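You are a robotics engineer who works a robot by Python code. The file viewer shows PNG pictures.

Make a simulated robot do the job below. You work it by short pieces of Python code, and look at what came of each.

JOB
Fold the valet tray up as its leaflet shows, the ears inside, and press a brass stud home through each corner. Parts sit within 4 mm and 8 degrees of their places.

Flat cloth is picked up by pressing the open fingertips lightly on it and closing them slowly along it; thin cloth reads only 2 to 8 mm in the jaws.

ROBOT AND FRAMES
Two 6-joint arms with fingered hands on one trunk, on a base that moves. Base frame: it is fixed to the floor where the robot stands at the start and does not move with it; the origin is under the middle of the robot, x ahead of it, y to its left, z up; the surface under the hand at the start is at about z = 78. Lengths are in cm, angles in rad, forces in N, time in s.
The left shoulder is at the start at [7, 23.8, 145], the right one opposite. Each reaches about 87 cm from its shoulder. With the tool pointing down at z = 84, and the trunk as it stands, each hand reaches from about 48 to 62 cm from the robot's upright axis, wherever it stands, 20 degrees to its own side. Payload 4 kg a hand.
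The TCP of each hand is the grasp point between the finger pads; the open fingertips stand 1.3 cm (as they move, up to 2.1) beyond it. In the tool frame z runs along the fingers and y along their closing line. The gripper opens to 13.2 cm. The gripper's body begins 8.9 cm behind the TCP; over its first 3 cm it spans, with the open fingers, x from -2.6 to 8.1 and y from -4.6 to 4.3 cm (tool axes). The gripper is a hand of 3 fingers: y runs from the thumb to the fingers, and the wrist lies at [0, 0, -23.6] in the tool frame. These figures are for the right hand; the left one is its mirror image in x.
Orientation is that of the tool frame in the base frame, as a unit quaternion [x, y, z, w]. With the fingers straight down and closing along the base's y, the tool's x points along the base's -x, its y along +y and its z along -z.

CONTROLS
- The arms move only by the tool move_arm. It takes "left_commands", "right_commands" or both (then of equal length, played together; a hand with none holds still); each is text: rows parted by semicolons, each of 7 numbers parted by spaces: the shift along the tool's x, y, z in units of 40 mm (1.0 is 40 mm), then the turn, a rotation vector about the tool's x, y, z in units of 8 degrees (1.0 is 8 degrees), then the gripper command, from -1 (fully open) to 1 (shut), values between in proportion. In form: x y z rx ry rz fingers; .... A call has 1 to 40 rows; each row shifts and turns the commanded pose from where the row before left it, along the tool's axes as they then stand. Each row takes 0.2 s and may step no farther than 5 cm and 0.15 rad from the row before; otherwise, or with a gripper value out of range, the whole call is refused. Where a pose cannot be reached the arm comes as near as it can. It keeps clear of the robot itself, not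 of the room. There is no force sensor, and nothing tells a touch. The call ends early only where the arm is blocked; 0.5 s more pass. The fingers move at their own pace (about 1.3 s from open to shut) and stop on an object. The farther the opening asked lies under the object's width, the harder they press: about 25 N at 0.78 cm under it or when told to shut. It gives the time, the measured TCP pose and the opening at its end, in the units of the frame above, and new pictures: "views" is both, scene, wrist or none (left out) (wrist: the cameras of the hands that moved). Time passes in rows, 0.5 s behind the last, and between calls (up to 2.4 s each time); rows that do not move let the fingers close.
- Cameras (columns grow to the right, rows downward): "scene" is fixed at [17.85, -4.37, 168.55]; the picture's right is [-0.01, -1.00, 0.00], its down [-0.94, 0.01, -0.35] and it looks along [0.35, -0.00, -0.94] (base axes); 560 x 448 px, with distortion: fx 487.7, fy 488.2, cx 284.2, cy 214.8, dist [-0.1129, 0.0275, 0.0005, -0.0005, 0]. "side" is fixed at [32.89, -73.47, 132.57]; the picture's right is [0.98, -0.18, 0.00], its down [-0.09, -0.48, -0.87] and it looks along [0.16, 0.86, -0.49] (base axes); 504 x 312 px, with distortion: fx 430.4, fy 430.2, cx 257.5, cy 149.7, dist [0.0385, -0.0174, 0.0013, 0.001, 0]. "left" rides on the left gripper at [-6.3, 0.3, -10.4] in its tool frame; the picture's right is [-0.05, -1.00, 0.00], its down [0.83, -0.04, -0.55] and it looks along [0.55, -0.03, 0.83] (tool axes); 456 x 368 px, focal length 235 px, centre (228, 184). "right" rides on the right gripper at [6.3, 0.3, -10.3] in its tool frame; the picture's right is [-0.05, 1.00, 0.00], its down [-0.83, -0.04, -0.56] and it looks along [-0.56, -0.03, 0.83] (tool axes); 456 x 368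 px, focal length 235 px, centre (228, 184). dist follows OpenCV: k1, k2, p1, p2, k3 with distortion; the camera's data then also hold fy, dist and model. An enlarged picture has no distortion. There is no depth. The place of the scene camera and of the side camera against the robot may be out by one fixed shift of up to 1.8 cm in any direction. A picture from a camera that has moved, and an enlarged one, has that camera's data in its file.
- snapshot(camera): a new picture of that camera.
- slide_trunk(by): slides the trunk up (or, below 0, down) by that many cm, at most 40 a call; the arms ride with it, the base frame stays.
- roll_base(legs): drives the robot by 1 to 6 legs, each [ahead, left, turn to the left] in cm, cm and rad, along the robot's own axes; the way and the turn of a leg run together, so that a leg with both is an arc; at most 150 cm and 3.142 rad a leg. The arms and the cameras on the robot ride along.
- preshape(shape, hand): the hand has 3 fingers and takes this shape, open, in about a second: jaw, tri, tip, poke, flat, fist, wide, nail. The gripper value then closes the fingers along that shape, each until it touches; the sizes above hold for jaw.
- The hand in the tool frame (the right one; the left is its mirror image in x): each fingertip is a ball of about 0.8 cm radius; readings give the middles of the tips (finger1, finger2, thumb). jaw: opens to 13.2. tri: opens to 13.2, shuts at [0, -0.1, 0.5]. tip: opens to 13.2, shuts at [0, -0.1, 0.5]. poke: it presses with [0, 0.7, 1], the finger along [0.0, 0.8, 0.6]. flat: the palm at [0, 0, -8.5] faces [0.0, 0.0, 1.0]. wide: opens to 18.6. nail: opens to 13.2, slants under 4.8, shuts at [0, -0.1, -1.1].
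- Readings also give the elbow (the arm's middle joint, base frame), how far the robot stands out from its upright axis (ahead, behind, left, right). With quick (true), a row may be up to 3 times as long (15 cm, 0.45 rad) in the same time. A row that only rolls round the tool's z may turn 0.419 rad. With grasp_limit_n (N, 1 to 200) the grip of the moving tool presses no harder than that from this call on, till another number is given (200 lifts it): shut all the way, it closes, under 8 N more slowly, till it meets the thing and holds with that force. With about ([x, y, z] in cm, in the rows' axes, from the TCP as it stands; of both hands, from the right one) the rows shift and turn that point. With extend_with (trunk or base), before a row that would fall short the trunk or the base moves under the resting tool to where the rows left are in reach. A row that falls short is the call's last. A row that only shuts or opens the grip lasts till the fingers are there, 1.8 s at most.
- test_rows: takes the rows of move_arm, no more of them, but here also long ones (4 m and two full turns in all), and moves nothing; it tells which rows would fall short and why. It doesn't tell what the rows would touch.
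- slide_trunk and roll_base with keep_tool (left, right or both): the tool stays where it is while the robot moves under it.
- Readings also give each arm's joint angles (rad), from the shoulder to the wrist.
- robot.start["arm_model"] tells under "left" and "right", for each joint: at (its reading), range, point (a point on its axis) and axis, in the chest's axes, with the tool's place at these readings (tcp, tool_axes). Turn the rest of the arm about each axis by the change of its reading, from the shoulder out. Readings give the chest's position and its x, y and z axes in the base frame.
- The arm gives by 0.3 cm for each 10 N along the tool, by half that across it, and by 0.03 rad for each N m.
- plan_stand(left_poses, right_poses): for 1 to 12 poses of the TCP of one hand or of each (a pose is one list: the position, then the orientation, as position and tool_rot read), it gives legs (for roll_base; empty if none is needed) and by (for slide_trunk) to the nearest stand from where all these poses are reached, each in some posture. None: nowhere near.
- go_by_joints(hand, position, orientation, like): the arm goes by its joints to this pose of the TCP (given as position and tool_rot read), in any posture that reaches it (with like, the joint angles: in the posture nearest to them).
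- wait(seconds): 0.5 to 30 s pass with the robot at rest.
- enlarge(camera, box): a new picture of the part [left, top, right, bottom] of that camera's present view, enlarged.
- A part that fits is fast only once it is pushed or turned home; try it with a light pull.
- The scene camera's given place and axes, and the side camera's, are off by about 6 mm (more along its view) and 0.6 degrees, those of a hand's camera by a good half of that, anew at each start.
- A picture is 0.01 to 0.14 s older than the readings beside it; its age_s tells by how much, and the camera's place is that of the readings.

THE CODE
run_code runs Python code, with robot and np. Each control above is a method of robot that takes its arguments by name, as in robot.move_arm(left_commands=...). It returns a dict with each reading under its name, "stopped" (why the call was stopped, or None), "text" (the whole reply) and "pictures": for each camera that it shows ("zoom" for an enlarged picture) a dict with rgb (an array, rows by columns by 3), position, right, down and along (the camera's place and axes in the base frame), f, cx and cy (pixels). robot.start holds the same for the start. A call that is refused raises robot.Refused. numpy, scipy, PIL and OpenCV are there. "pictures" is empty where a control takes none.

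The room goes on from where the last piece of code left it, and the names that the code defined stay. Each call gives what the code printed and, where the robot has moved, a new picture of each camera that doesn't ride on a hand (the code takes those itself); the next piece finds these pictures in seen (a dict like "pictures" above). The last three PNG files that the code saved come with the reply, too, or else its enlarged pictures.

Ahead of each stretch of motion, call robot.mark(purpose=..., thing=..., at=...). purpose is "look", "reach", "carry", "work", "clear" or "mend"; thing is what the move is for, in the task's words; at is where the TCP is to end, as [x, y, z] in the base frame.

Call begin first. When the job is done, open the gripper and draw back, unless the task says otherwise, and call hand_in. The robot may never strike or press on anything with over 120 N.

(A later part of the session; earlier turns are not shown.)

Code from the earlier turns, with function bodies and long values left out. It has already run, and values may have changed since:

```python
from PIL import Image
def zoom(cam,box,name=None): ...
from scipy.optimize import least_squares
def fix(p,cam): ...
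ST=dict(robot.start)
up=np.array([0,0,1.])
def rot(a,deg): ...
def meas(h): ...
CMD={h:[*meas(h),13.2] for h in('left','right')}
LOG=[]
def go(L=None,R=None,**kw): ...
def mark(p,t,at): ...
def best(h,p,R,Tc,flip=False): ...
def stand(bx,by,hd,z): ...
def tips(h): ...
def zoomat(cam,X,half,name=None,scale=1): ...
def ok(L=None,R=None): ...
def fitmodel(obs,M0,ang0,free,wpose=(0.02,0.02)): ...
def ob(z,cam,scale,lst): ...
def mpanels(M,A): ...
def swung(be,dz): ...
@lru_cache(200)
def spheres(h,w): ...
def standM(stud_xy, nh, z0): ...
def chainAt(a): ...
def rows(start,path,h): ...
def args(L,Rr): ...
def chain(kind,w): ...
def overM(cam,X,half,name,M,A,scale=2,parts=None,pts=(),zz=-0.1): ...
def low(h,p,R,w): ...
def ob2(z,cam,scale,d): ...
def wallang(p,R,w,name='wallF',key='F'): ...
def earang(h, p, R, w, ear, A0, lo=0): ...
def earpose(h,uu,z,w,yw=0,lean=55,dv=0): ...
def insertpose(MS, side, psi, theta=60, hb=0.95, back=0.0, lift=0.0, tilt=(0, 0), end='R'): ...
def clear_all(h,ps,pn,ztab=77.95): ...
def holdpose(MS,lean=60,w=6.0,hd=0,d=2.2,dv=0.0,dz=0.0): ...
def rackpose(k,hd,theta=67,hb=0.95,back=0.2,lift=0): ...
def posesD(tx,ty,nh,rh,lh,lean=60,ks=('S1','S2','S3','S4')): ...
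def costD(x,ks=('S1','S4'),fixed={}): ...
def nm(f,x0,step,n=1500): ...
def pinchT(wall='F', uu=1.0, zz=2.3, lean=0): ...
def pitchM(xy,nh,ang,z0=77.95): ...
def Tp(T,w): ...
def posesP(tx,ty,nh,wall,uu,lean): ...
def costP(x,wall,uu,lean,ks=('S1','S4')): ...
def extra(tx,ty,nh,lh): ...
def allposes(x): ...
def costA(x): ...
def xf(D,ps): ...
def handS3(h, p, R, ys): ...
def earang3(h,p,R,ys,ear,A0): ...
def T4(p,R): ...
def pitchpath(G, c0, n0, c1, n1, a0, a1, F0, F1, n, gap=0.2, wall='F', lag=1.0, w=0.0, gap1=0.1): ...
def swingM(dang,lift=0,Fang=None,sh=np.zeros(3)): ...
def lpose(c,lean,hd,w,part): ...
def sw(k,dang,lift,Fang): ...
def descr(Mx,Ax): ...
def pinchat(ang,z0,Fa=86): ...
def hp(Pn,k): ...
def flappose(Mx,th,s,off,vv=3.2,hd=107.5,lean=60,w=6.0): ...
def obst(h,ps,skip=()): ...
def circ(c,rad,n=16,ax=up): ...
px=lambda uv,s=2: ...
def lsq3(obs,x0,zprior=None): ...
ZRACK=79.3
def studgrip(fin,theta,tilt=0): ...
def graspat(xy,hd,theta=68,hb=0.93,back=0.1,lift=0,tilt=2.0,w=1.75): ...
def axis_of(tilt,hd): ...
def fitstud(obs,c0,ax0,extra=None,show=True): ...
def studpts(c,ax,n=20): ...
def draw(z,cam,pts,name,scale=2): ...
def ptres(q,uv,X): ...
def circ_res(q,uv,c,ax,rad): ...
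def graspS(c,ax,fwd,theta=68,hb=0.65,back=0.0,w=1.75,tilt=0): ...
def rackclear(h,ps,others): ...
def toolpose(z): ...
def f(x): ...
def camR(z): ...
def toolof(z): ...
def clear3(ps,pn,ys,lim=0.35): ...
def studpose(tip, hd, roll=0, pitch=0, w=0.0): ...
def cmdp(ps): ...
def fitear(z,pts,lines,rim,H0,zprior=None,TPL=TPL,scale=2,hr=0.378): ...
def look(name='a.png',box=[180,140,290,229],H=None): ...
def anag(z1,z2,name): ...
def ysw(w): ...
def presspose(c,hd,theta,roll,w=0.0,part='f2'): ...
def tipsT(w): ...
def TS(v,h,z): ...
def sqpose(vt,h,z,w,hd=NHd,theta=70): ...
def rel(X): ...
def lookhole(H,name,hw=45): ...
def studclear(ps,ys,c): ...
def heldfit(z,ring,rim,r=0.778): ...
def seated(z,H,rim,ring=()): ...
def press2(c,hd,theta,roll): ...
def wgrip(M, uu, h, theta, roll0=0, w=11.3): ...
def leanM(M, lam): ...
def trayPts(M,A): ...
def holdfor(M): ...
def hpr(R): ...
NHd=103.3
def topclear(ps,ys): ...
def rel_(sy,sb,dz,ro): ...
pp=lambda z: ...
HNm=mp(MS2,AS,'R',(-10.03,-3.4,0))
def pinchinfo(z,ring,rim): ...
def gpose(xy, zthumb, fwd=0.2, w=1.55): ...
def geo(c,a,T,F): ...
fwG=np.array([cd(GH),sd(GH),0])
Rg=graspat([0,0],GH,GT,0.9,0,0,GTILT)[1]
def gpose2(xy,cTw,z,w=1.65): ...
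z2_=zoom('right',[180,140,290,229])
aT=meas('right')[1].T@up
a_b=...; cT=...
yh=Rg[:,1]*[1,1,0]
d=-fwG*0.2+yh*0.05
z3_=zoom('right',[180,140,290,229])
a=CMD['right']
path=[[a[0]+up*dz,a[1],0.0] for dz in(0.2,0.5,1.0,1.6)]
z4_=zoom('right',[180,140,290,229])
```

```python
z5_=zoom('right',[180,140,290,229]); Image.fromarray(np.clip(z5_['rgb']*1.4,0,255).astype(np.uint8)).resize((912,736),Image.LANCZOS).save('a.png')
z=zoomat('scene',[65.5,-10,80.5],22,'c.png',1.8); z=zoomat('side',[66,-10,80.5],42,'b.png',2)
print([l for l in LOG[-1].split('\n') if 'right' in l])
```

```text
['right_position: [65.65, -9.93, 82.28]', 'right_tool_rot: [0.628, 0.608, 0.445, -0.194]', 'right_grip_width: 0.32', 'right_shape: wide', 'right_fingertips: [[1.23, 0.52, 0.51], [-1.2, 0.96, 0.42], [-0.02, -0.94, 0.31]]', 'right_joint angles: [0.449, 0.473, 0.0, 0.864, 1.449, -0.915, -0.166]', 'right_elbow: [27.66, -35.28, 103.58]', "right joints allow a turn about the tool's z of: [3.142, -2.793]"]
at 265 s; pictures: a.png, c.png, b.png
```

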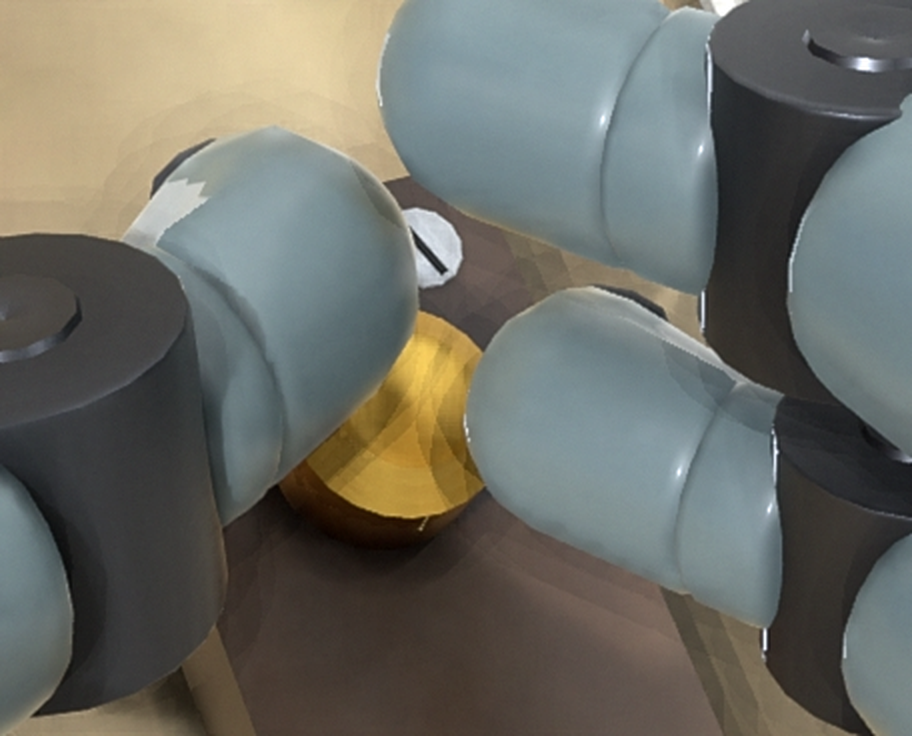

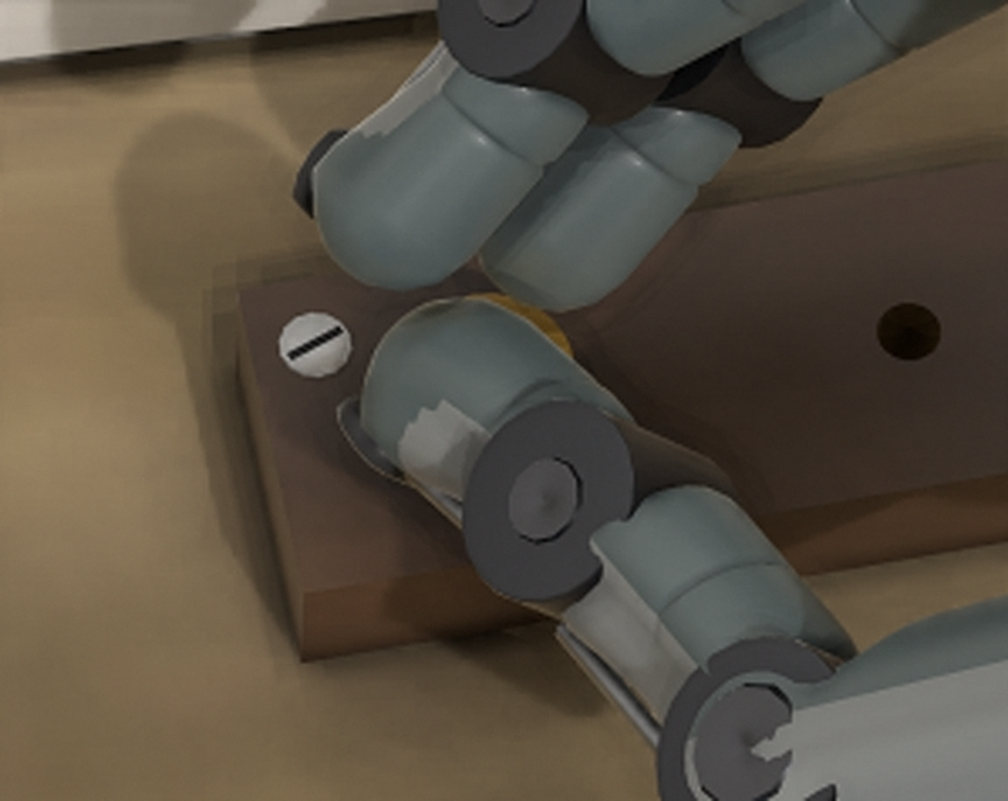

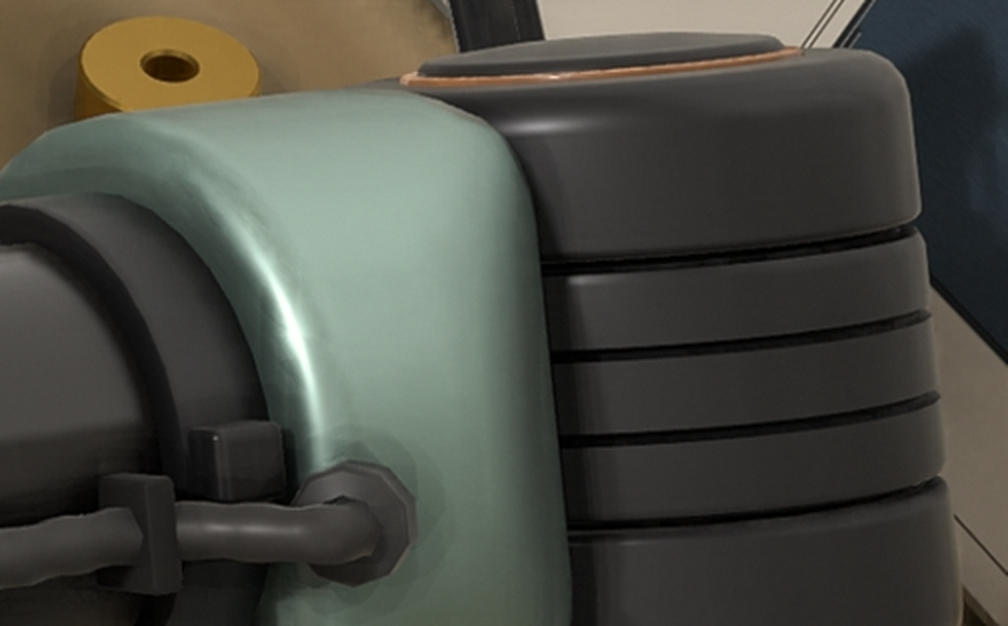

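```python
def screw(z,pts,R=None):
    q=fix(z,'right'); pt,Rt_=toolof(z); out=[]
    s=least_squares(lambda x:[circ_res(q,px(uv),np.array([x[0],x[1],79.5]),up,0.3) for uv in pts],[66.3,-8.4],x_scale=0.1); return np.r_[s.x,79.5]-pt,pt,np.abs(s.fun).max()
print(screw(z2_,[(427,218),(440,188),(470,180),(503,192),(518,225),(507,255),(475,266),(440,250)]))
print(screw(z3_,[(406,197),(417,222),(440,235),(468,232)]))
print(screw(z4_,[(404,210),(428,208),(452,220),(462,250),(450,278),(420,287)]))
aT=toolof(z3_)[1].T@up
c3,a3=heldfit(z3_,[(380,265),(420,252),(465,257),(510,282),(545,318),(337,398),(355,435),(390,465),(435,481),(480,481),(520,468)],[(306,430),(322,470),(355,502),(400,518),(445,519)]); print(c3,a3,aT); geo(c3,aT,[-0.01,-1.21,0.26],[-1.21,1.55,0.5])
x0,y0,t0=ST['robot x, y, heading']; print(x0,y0,np.degrees(t0))
poses=[('left','hold',CMD['left'][0],CMD['left'][1])]
for hd,th in((88,60),(96,60)): ps=graspat([66.15,-9.85],hd,th,0.9,0.15,0,0,1.6); poses.append(('right','g%d'%hd,ps[0],ps[1]))
G,c=studgrip('f2',60,0); Rh=rot(up,NHd+44); Rn=Rh@G; poses.append(('right','N',HNm+up*1.0-Rh[:,0]*0.2-Rn@c,Rn))
res=[]
for dx in(0,3,6,9):
  for dy in(-6,-3,0,3):
    for hd in(26,32.5,39,45):
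      for z in(128,122):
        T_=stand(x0+dx,y0+dy,hd,z); ms=[best(h,p,R,T_)[1] for h,n_,p,R in poses]; res.append((round(min(ms),2),dx,dy,hd,z,np.round(ms,2)))
for r_ in sorted(res,key=lambda r:-r[0])[:10]: print(r_)
```

```text
(array([ 1.3 ,  1.4 , -1.77]), array([65.68, -9.83, 81.27]), np.float64(0.05075219815729189))
(array([ 0.84,  1.21, -1.72]), array([65.81, -9.92, 81.22]), np.float64(0.09710381121114528))
(array([ 1.35,  1.76, -2.94]), array([65.71, -9.99, 82.44]), np.float64(0.0558952381891638))
stud [66.28 -9.93 79.64] tilt 1.7 hd -82.9 rms 0.009 max 0.019
[-1.33 -0.03  0.97] [ 0.78  0.31 -0.54] [ 0.8   0.3  -0.52]
['h 1.07 r 1.58', 'h 0.82 r 1.43'] off-diameter 8.5
-11.16 -14.69 32.544002763430754
(np.float64(0.16), 9, -6, 32.5, 128, array([0.16, 0.68, 0.42, 0.16]))
(np.float64(0.14), 6, -6, 39, 128, array([0.14, 0.6 , 0.26, 0.19]))
(np.float64(0.1), 3, -6, 39, 122, array([0.16, 0.66, 0.36, 0.1 ]))
(np.float64(0.07), 9, 0, 26, 128, array([0.14, 0.55, 0.11, 0.07]))
(np.float64(0.06), 6, -6, 26, 122, array([0.13, 0.56, 0.1 , 0.06]))
(np.float64(0.06), 6, -6, 32.5, 122, array([0.12, 0.75, 0.49, 0.06]))
(np.float64(0.06), 9, -3, 32.5, 128, array([0.06, 0.7 , 0.45, 0.12]))
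(np.float64(0.04), 9, -6, 32.5, 122, array([0.07, 0.81, 0.66, 0.04]))
(np.float64(0.04), 9, -6, 39, 128, array([0.04, 0.81, 0.61, 0.19]))
(np.float64(0.03), 6, -3, 32.5, 122, array([0.08, 0.76, 0.52, 0.03]))
at 265 s; pictures: none, as the robot has not moved
```

```python
a=CMD['right']; pg=a[0]-up*1.6-yh*0.1; pg[2]=80.95
path=[[a[0]-up*0.05,Rg,1.7],[pg+up*1.1,Rg,1.7],[pg+up*0.6,Rg,1.7],[pg+up*0.2,Rg,1.7],[pg,Rg,1.7]]
assert ok(None,path)
mark('mend','brass stud',pg)
r=go(None,path,views='none'); print(tips('right')[:,2]-ZRACK)
z2_=zoom('right',[180,140,290,229]); Image.fromarray(np.clip(z2_['rgb']*1.2,0,255).astype(np.uint8)).resize((912,736),Image.LANCZOS).save('a.png'); print(toolof(z2_)[0]-CMD['right'][0])
zc2=zoomat('scene',[65.5,-10,80.5],22,'c.png',1.8)
```

```text
t 267.1 stopped None
  left [42.74, 5.23, 90.79] [0.857, 0.116, 0.069, 0.498] w 5.95 [[-1.22, 3.88, 0.57], [1.17, 3.81, 0.54], [0.04, -3.98, 0.32]] [0.874, -0.271, 0.0, 0.52, 0.874, -1.548, -1.742]
  right [65.55, -9.92, 80.82] [0.628, 0.607, 0.446, -0.195] w 1.67 [[1.23, 1.62, 0.58], [-1.16, 1.65, 0.64], [0.06, -1.77, 0.4]] [0.478, 0.459, 0.0, 0.775, 1.48, -0.909, -0.246]
  left meas-cmd [ 0.08 -0.27  0.36] [-0.29 -0.24  0.01]
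  right meas-cmd [ 0.07  0.17 -0.13] [-0.15  0.18  0.03]
   ["right joints allow a turn about the tool's z of: [3.142, -2.618]", 'chest position: [-11.03, -14.97, 127.98]']
[2.68 0.75 0.83]
[ 0.07 -0.   -0.06]
at 267 s; pictures: scene, side, a.png, c.png
```

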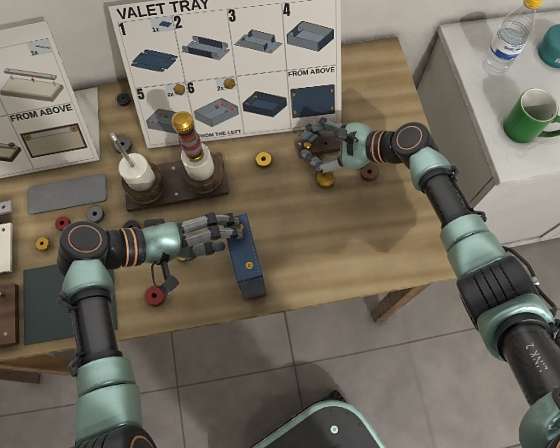

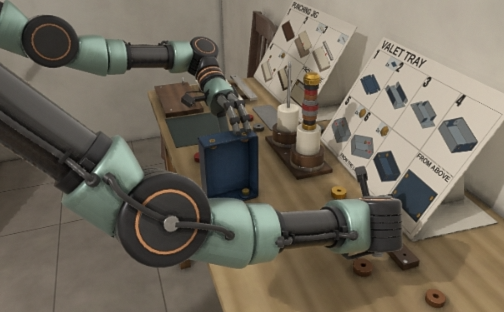

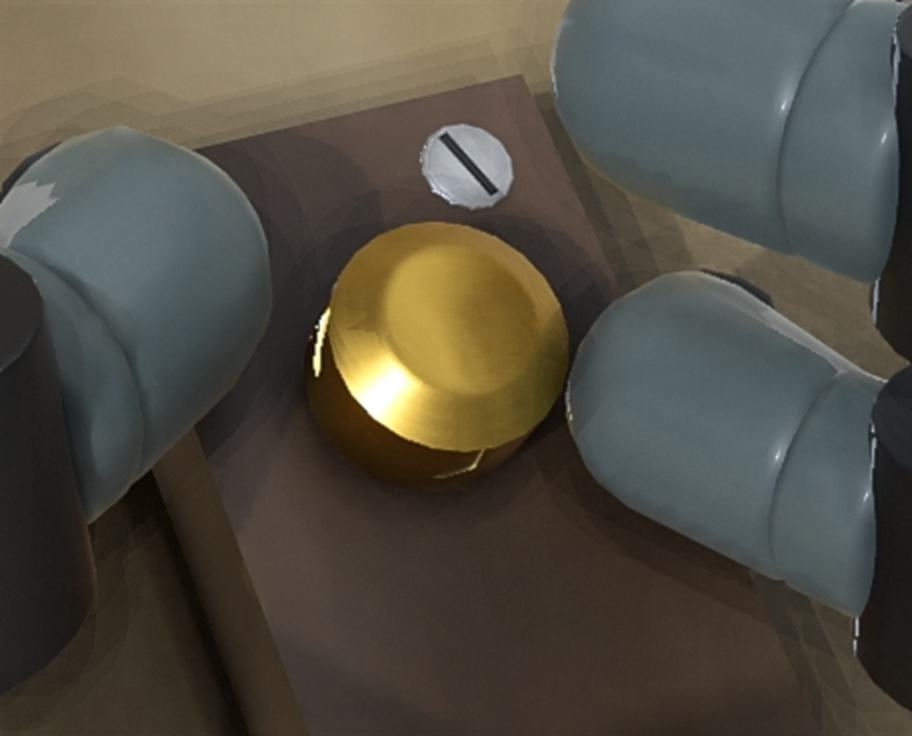

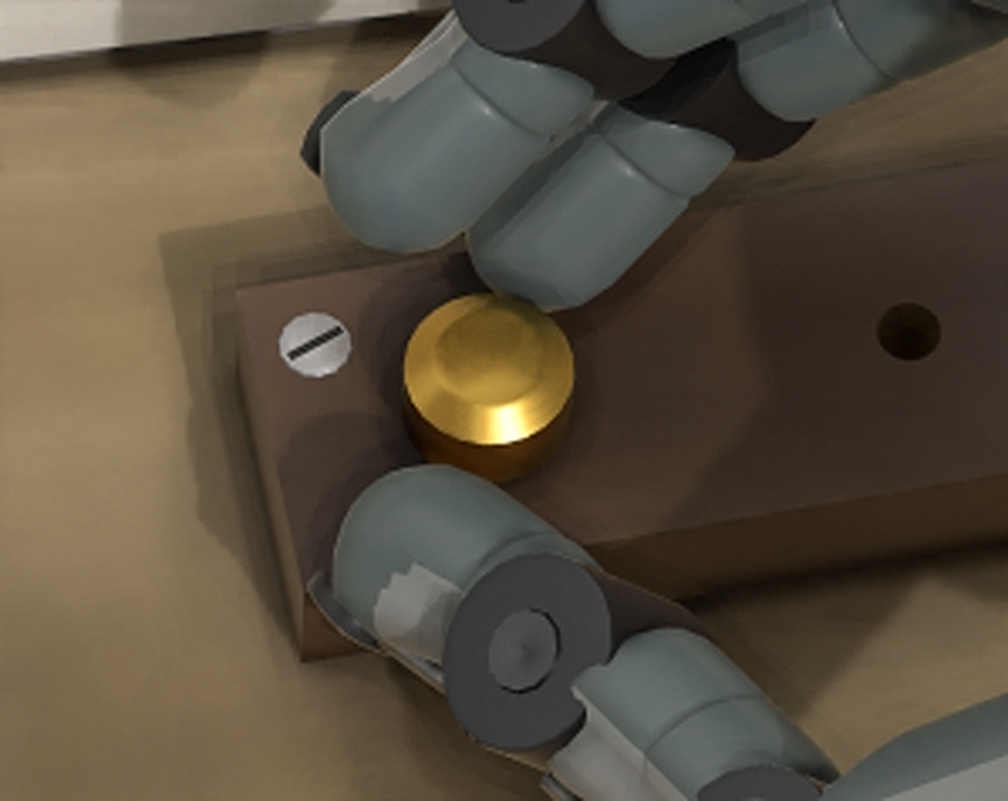

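```python
aT=toolof(z2_)[1].T@up
c2,a2=heldfit(z2_,[(331,300),(347,260),(385,231),(430,222),(480,230),(525,255),(557,295),(568,342),(562,385),(538,425),(498,447),(455,450),(405,436),(363,405),(336,360)],[(305,372),(315,425),(345,465),(390,487),(440,489)]); print(c2,a2,aT); geo(c2,aT,[0.06,-1.77,0.4],[-1.16,1.65,0.64])
a=CMD['right']
r=go(None,[[a[0],Rg,0.0],[a[0],Rg,0.0]],views='none')
z3_=zoom('right',[180,140,290,229]); Image.fromarray(np.clip(z3_['rgb']*1.2,0,255).astype(np.uint8)).resize((912,736),Image.LANCZOS).save('a.png'); anag(z2_,z3_,'b.png')
zc3=zoomat('scene',[65.5,-10,80.5],22); Image.fromarray(np.clip(np.stack([zc2['rgb'].mean(2),zc3['rgb'].mean(2),zc3['rgb'].mean(2)],2)*1.6,0,255).astype(np.uint8)).resize((1008,801),Image.LANCZOS).save('c.png')
```

```text
stud [66.01 -9.98 79.51] tilt 0.2 hd -42.4 rms 0.010 max 0.021
[-1.1   0.01  0.96] [ 0.8   0.3  -0.53] [ 0.8   0.3  -0.53]
['h 0.69 r 2.09', 'h 0.60 r 1.55'] off-diameter 6.3
t 268.0 stopped None
  left [42.75, 5.21, 90.78] [0.857, 0.115, 0.068, 0.497] w 5.96 [[-1.22, 3.88, 0.57], [1.17, 3.81, 0.54], [0.04, -3.98, 0.32]] [0.876, -0.272, 0.0, 0.517, 0.874, -1.546, -1.742]
  right [65.55, -9.92, 80.81] [0.627, 0.608, 0.446, -0.196] w 1.19 [[1.19, 0.53, 0.53], [-1.22, 1.63, 0.53], [0.06, -1.77, 0.4]] [0.48, 0.459, 0.0, 0.773, 1.478, -0.909, -0.246]
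  left meas-cmd [ 0.09 -0.29  0.35] [-0.2  -0.19 -0.14]
  right meas-cmd [ 0.07  0.17 -0.14] [-0.11  0.17  0.22]
   ["right joints allow a turn about the tool's z of: [3.142, -2.618]", 'chest position: [-11.03, -14.97, 127.98]']
at 268 s; pictures: scene, side, a.png, b.png, c.png
```

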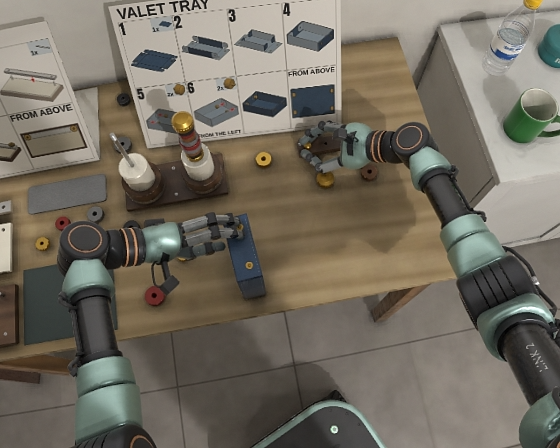

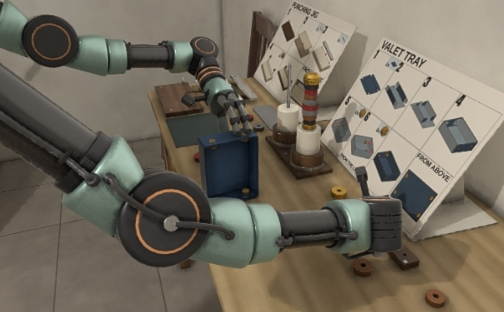

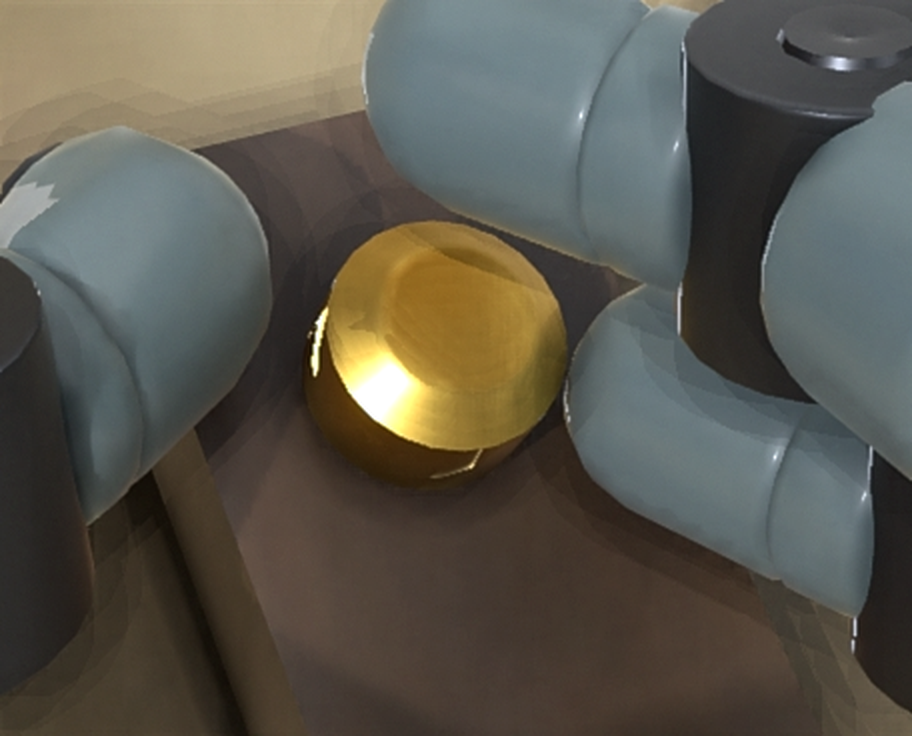

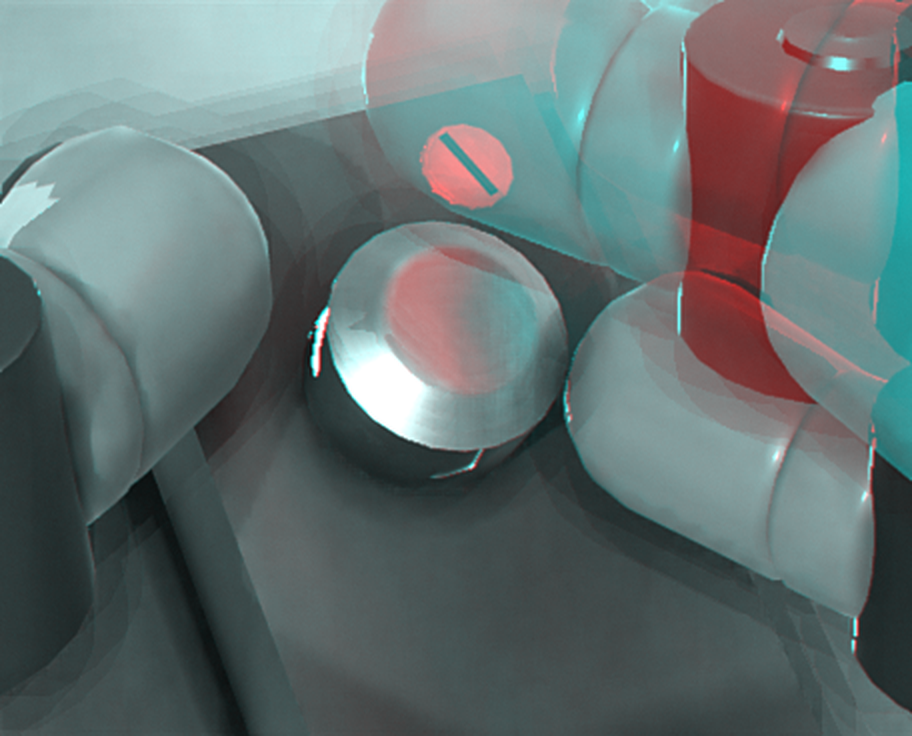

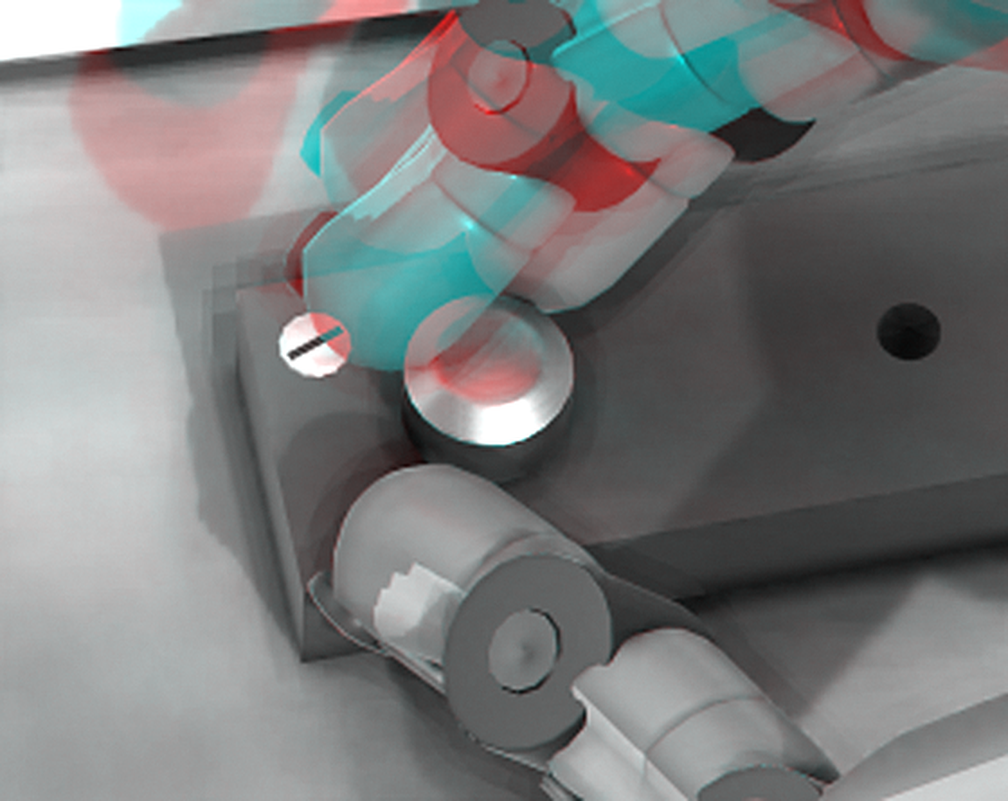

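```python
a=CMD['right']
r=go(None,[[a[0]+up*dz,Rg,0.0] for dz in(0.08,0.16,0.24,0.3,0.3)],views='none',grasp_limit_n=7)
z4_=zoom('right',[180,140,290,229]); Image.fromarray(np.clip(z4_['rgb']*1.2,0,255).astype(np.uint8)).resize((912,736),Image.LANCZOS).save('a.png'); anag(z3_,z4_,'b.png')
zc4=zoomat('scene',[65.5,-10,80.5],22,'c.png',1.8)
```

```text
t 269.4 stopped None
  left [42.78, 5.2, 90.78] [0.857, 0.115, 0.068, 0.497] w 5.96 [[-1.22, 3.88, 0.57], [1.17, 3.81, 0.54], [0.04, -3.98, 0.32]] [0.874, -0.272, 0.0, 0.52, 0.874, -1.548, -1.742]
  right [65.71, -10.06, 81.03] [0.628, 0.608, 0.445, -0.195] w 1.28 [[1.24, 0.53, 0.41], [-1.25, 1.62, 0.61], [0.06, -1.77, 0.4]] [0.475, 0.461, 0.0, 0.785, 1.471, -0.911, -0.234]
  left meas-cmd [ 0.12 -0.3   0.35] [-0.2  -0.19 -0.14]
  right meas-cmd [ 0.23  0.03 -0.22] [-0.28  0.23  0.12]
   ["right joints allow a turn about the tool's z of: [3.142, -2.793]", 'chest position: [-10.97, -14.89, 128.01]']
at 269 s; pictures: scene, side, a.png, b.png, c.png
```

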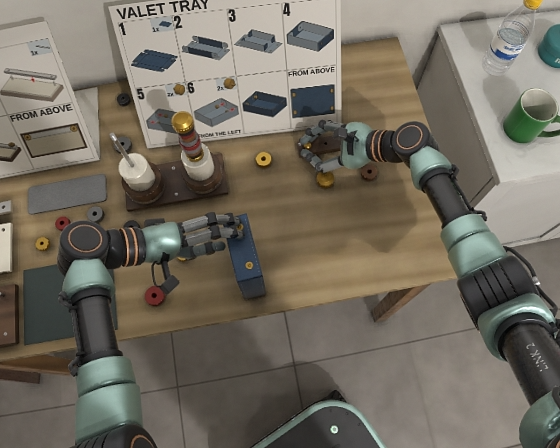

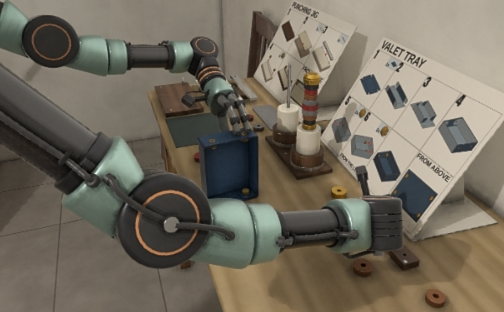

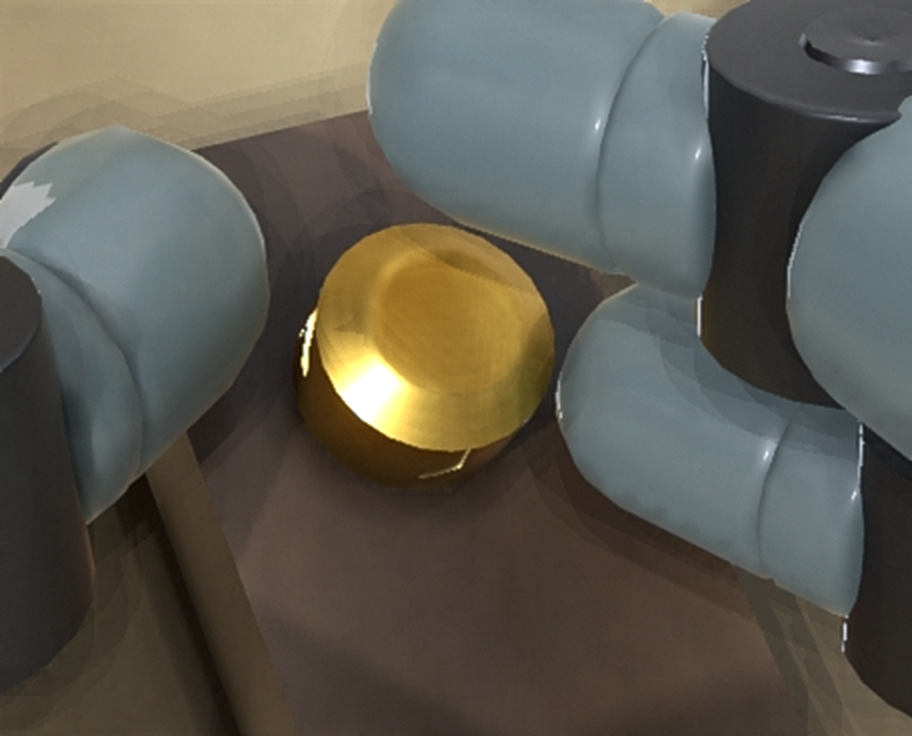

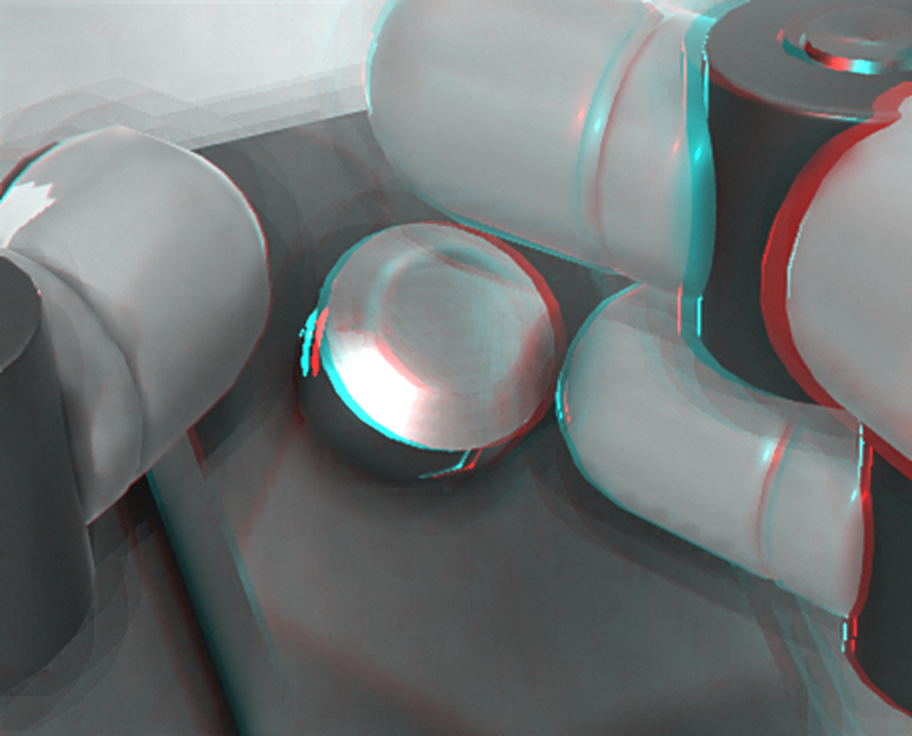

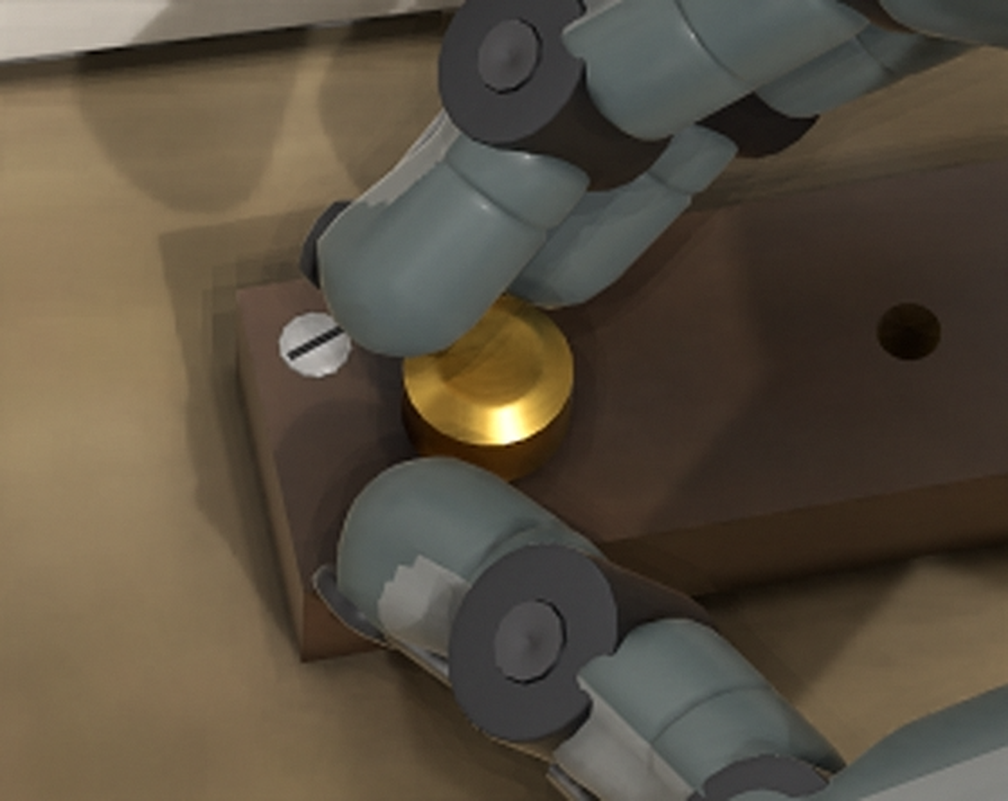

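```python
a=CMD['right']; p_=a[0]+yh*0.12
path=[[a[0]+up*0.25,Rg,1.7],[a[0]+up*0.45+yh*0.06,Rg,1.7],[p_+up*0.45,Rg,1.25],[p_+up*0.45,Rg,1.25],[p_+up*0.25,Rg,1.25],[p_+up*0.12,Rg,1.25]]
r=go(None,path,views='none',grasp_limit_n=5)
z2_=zoom('right',[180,140,290,229]); Image.fromarray(np.clip(z2_['rgb']*1.2,0,255).astype(np.uint8)).resize((912,736),Image.LANCZOS).save('a.png')
zc4=zoomat('scene',[65.5,-10,80.5],22,'c.png',1.8)
```

```text
t 271.4 stopped None
  left [42.78, 5.21, 90.78] [0.857, 0.115, 0.068, 0.498] w 5.99 [[-1.22, 3.88, 0.57], [1.17, 3.81, 0.54], [0.04, -3.98, 0.32]] [0.874, -0.272, 0.0, 0.52, 0.874, -1.548, -1.742]
  right [65.71, -9.89, 81.12] [0.628, 0.608, 0.446, -0.195] w 1.24 [[1.23, 1.51, 0.59], [-1.16, 1.52, 0.52], [0.03, -1.51, 0.39]] [0.473, 0.461, 0.0, 0.798, 1.468, -0.909, -0.223]
  left meas-cmd [ 0.12 -0.29  0.35] [-0.29 -0.2  -0.15]
  right meas-cmd [ 0.12  0.22 -0.25] [-0.21  0.15  0.1 ]
   ["right joints allow a turn about the tool's z of: [3.142, -2.793]", 'chest position: [-10.98, -14.88, 128.01]']
at 271 s; pictures: scene, side, a.png, c.png
```

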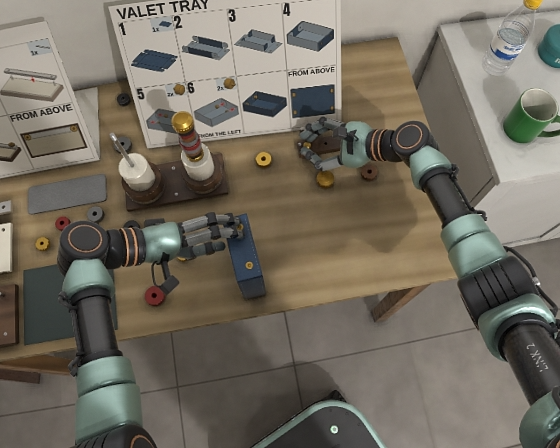

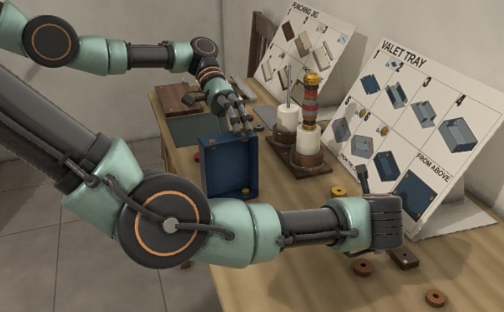

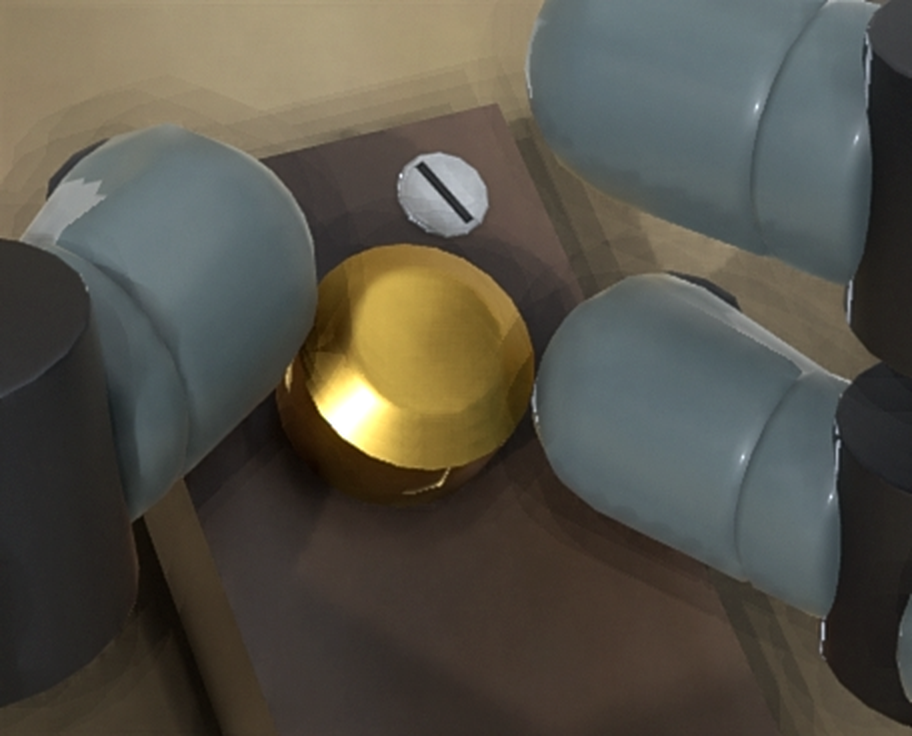

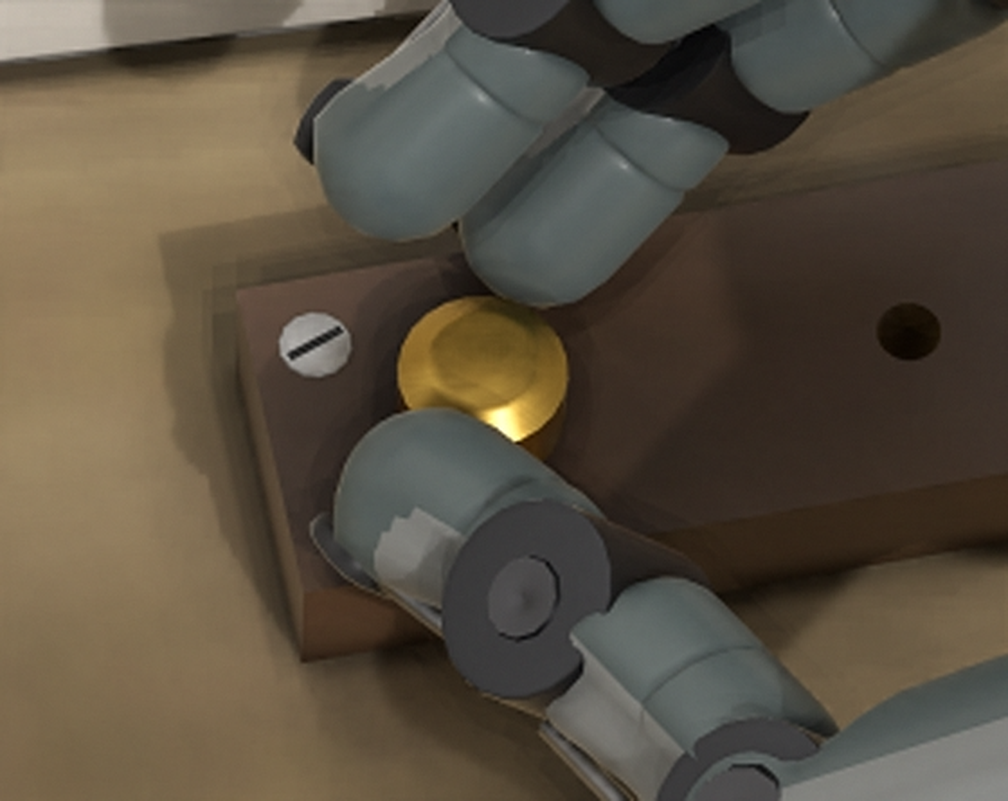

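```python
aT=toolof(z2_)[1].T@up; a0=aT.copy()
c2,a_b=heldfit(z2_,[(318,283),(352,254),(395,244),(440,250),(487,274),(520,312),(534,358),(528,402),(505,442),(467,465),(422,469),(372,457),(330,425),(305,380)],[(277,400),(288,445),(318,482),(360,503),(405,505)]); print(c2,a_b,aT); ft=np.array(ST['right_fingertips']); geo(c2,aT,ft[2],ft[1]); geo(c2,aT,[0,-1.25,0.39],[-1.2,1.38,0.56])
print(['fwd %.2f'%(-(Rg@(b-c2))@fwG) for b in ft[1:]])
```

```text
stud [66.07 -9.86 79.58] tilt 1.1 hd -95.8 rms 0.008 max 0.019
[-1.36 -0.2   1.15] [ 0.79  0.3  -0.54] [ 0.8   0.3  -0.53]
['h 1.12 r 1.72', 'h 1.00 r 1.55'] off-diameter 11.0
['h 1.17 r 1.47', 'h 0.90 r 1.43'] off-diameter 11.7
['fwd 0.13', 'fwd 0.19']
at 271 s; pictures: none, as the robot has not moved
```

```python
a=CMD['right']; p_=a[0]-up*0.05-yh*0.08
r=go(None,[[p_,Rg,1.25],[p_,Rg,0.0],[p_,Rg,0.0],[p_,Rg,0.0]],views='none')
z3_=zoom('right',[180,140,290,229]); Image.fromarray(np.clip(z3_['rgb']*1.2,0,255).astype(np.uint8)).resize((912,736),Image.LANCZOS).save('a.png'); anag(z2_,z3_,'b.png')
```

```text
t 272.6 stopped None
  left [42.76, 5.22, 90.79] [0.857, 0.115, 0.068, 0.498] w 5.95 [[-1.22, 3.88, 0.57], [1.17, 3.81, 0.54], [0.04, -3.98, 0.32]] [0.874, -0.271, 0.0, 0.518, 0.874, -1.548, -1.742]
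  right [65.73, -9.9, 81.17] [0.628, 0.607, 0.447, -0.194] w 0.34 [[1.21, 0.5, 0.36], [-1.26, 1.34, 0.59], [0.0, -1.03, 0.33]] [0.475, 0.463, 0.0, 0.796, 1.47, -0.909, -0.225]
  left meas-cmd [ 0.1  -0.28  0.36] [-0.29 -0.2  -0.15]
  right meas-cmd [ 0.22  0.19 -0.15] [-0.16  0.03 -0.04]
   ["right joints allow a turn about the tool's z of: [3.142, -2.793]", 'chest position: [-11.01, -14.88, 128.01]']
at 273 s; pictures: scene, side, a.png, b.png
```

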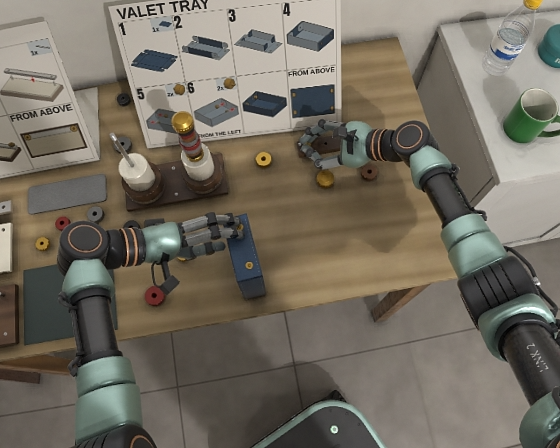

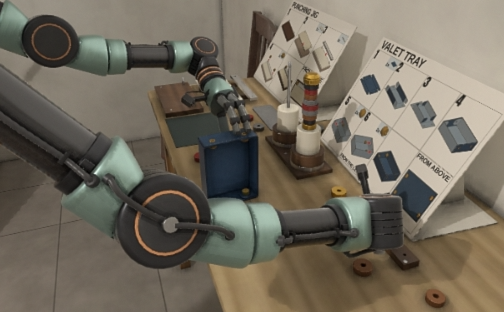

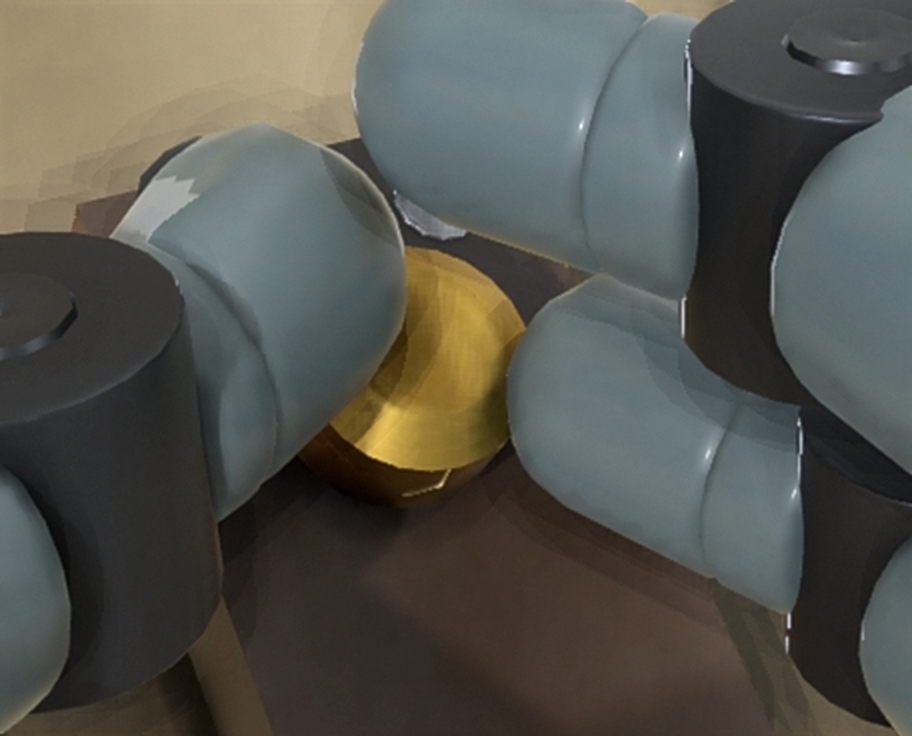

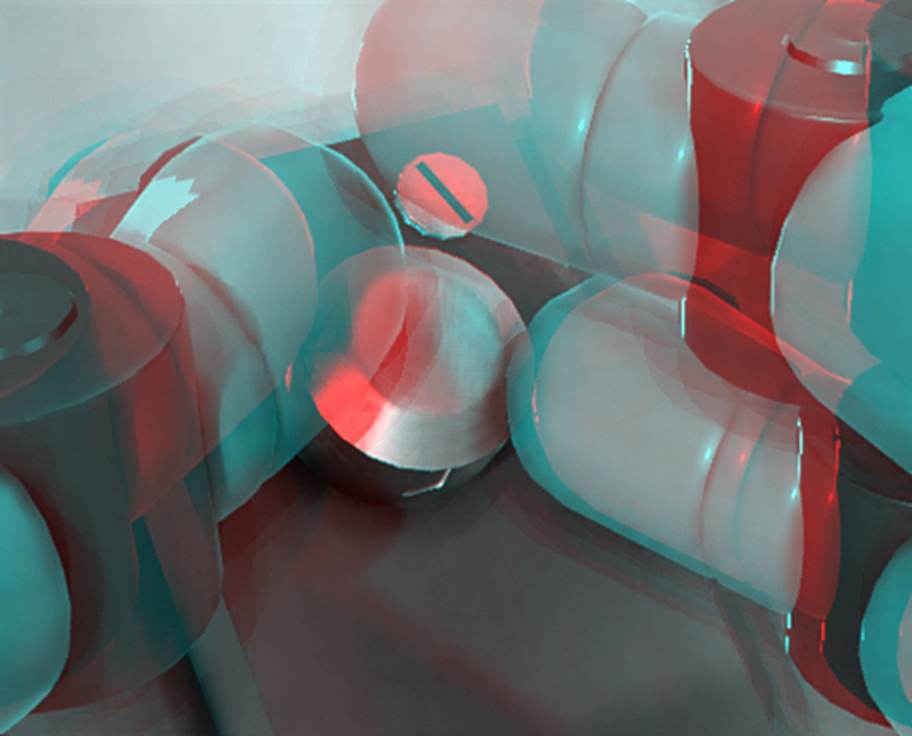

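```python
a=CMD['right']
r=go(None,[[a[0]-up*0.12,Rg,0.0],[a[0]-up*0.24,Rg,0.0]],views='none')
z4_=zoom('right',[180,140,290,229]); Image.fromarray(np.clip(z4_['rgb']*1.2,0,255).astype(np.uint8)).resize((912,736),Image.LANCZOS).save('a.png'); anag(z3_,z4_,'b.png')
```

```text
t 273.4 stopped None
  left [42.73, 5.21, 90.81] [0.857, 0.116, 0.069, 0.497] w 5.96 [[-1.22, 3.88, 0.57], [1.17, 3.81, 0.54], [0.04, -3.98, 0.32]] [0.876, -0.272, 0.0, 0.515, 0.874, -1.546, -1.742]
  right [65.71, -9.89, 81.1] [0.627, 0.607, 0.447, -0.195] w 0.34 [[1.21, 0.5, 0.36], [-1.26, 1.34, 0.59], [0.02, -0.87, 0.36]] [0.48, 0.459, 0.0, 0.782, 1.477, -0.909, -0.237]
  left meas-cmd [ 0.07 -0.29  0.38] [-0.19 -0.23  0.02]
  right meas-cmd [0.2  0.2  0.02] [-0.06  0.05  0.08]
   ["right joints allow a turn about the tool's z of: [3.142, -2.618]", 'chest position: [-11.07, -14.86, 128.0]']
at 273 s; pictures: scene, side, a.png, b.png
```

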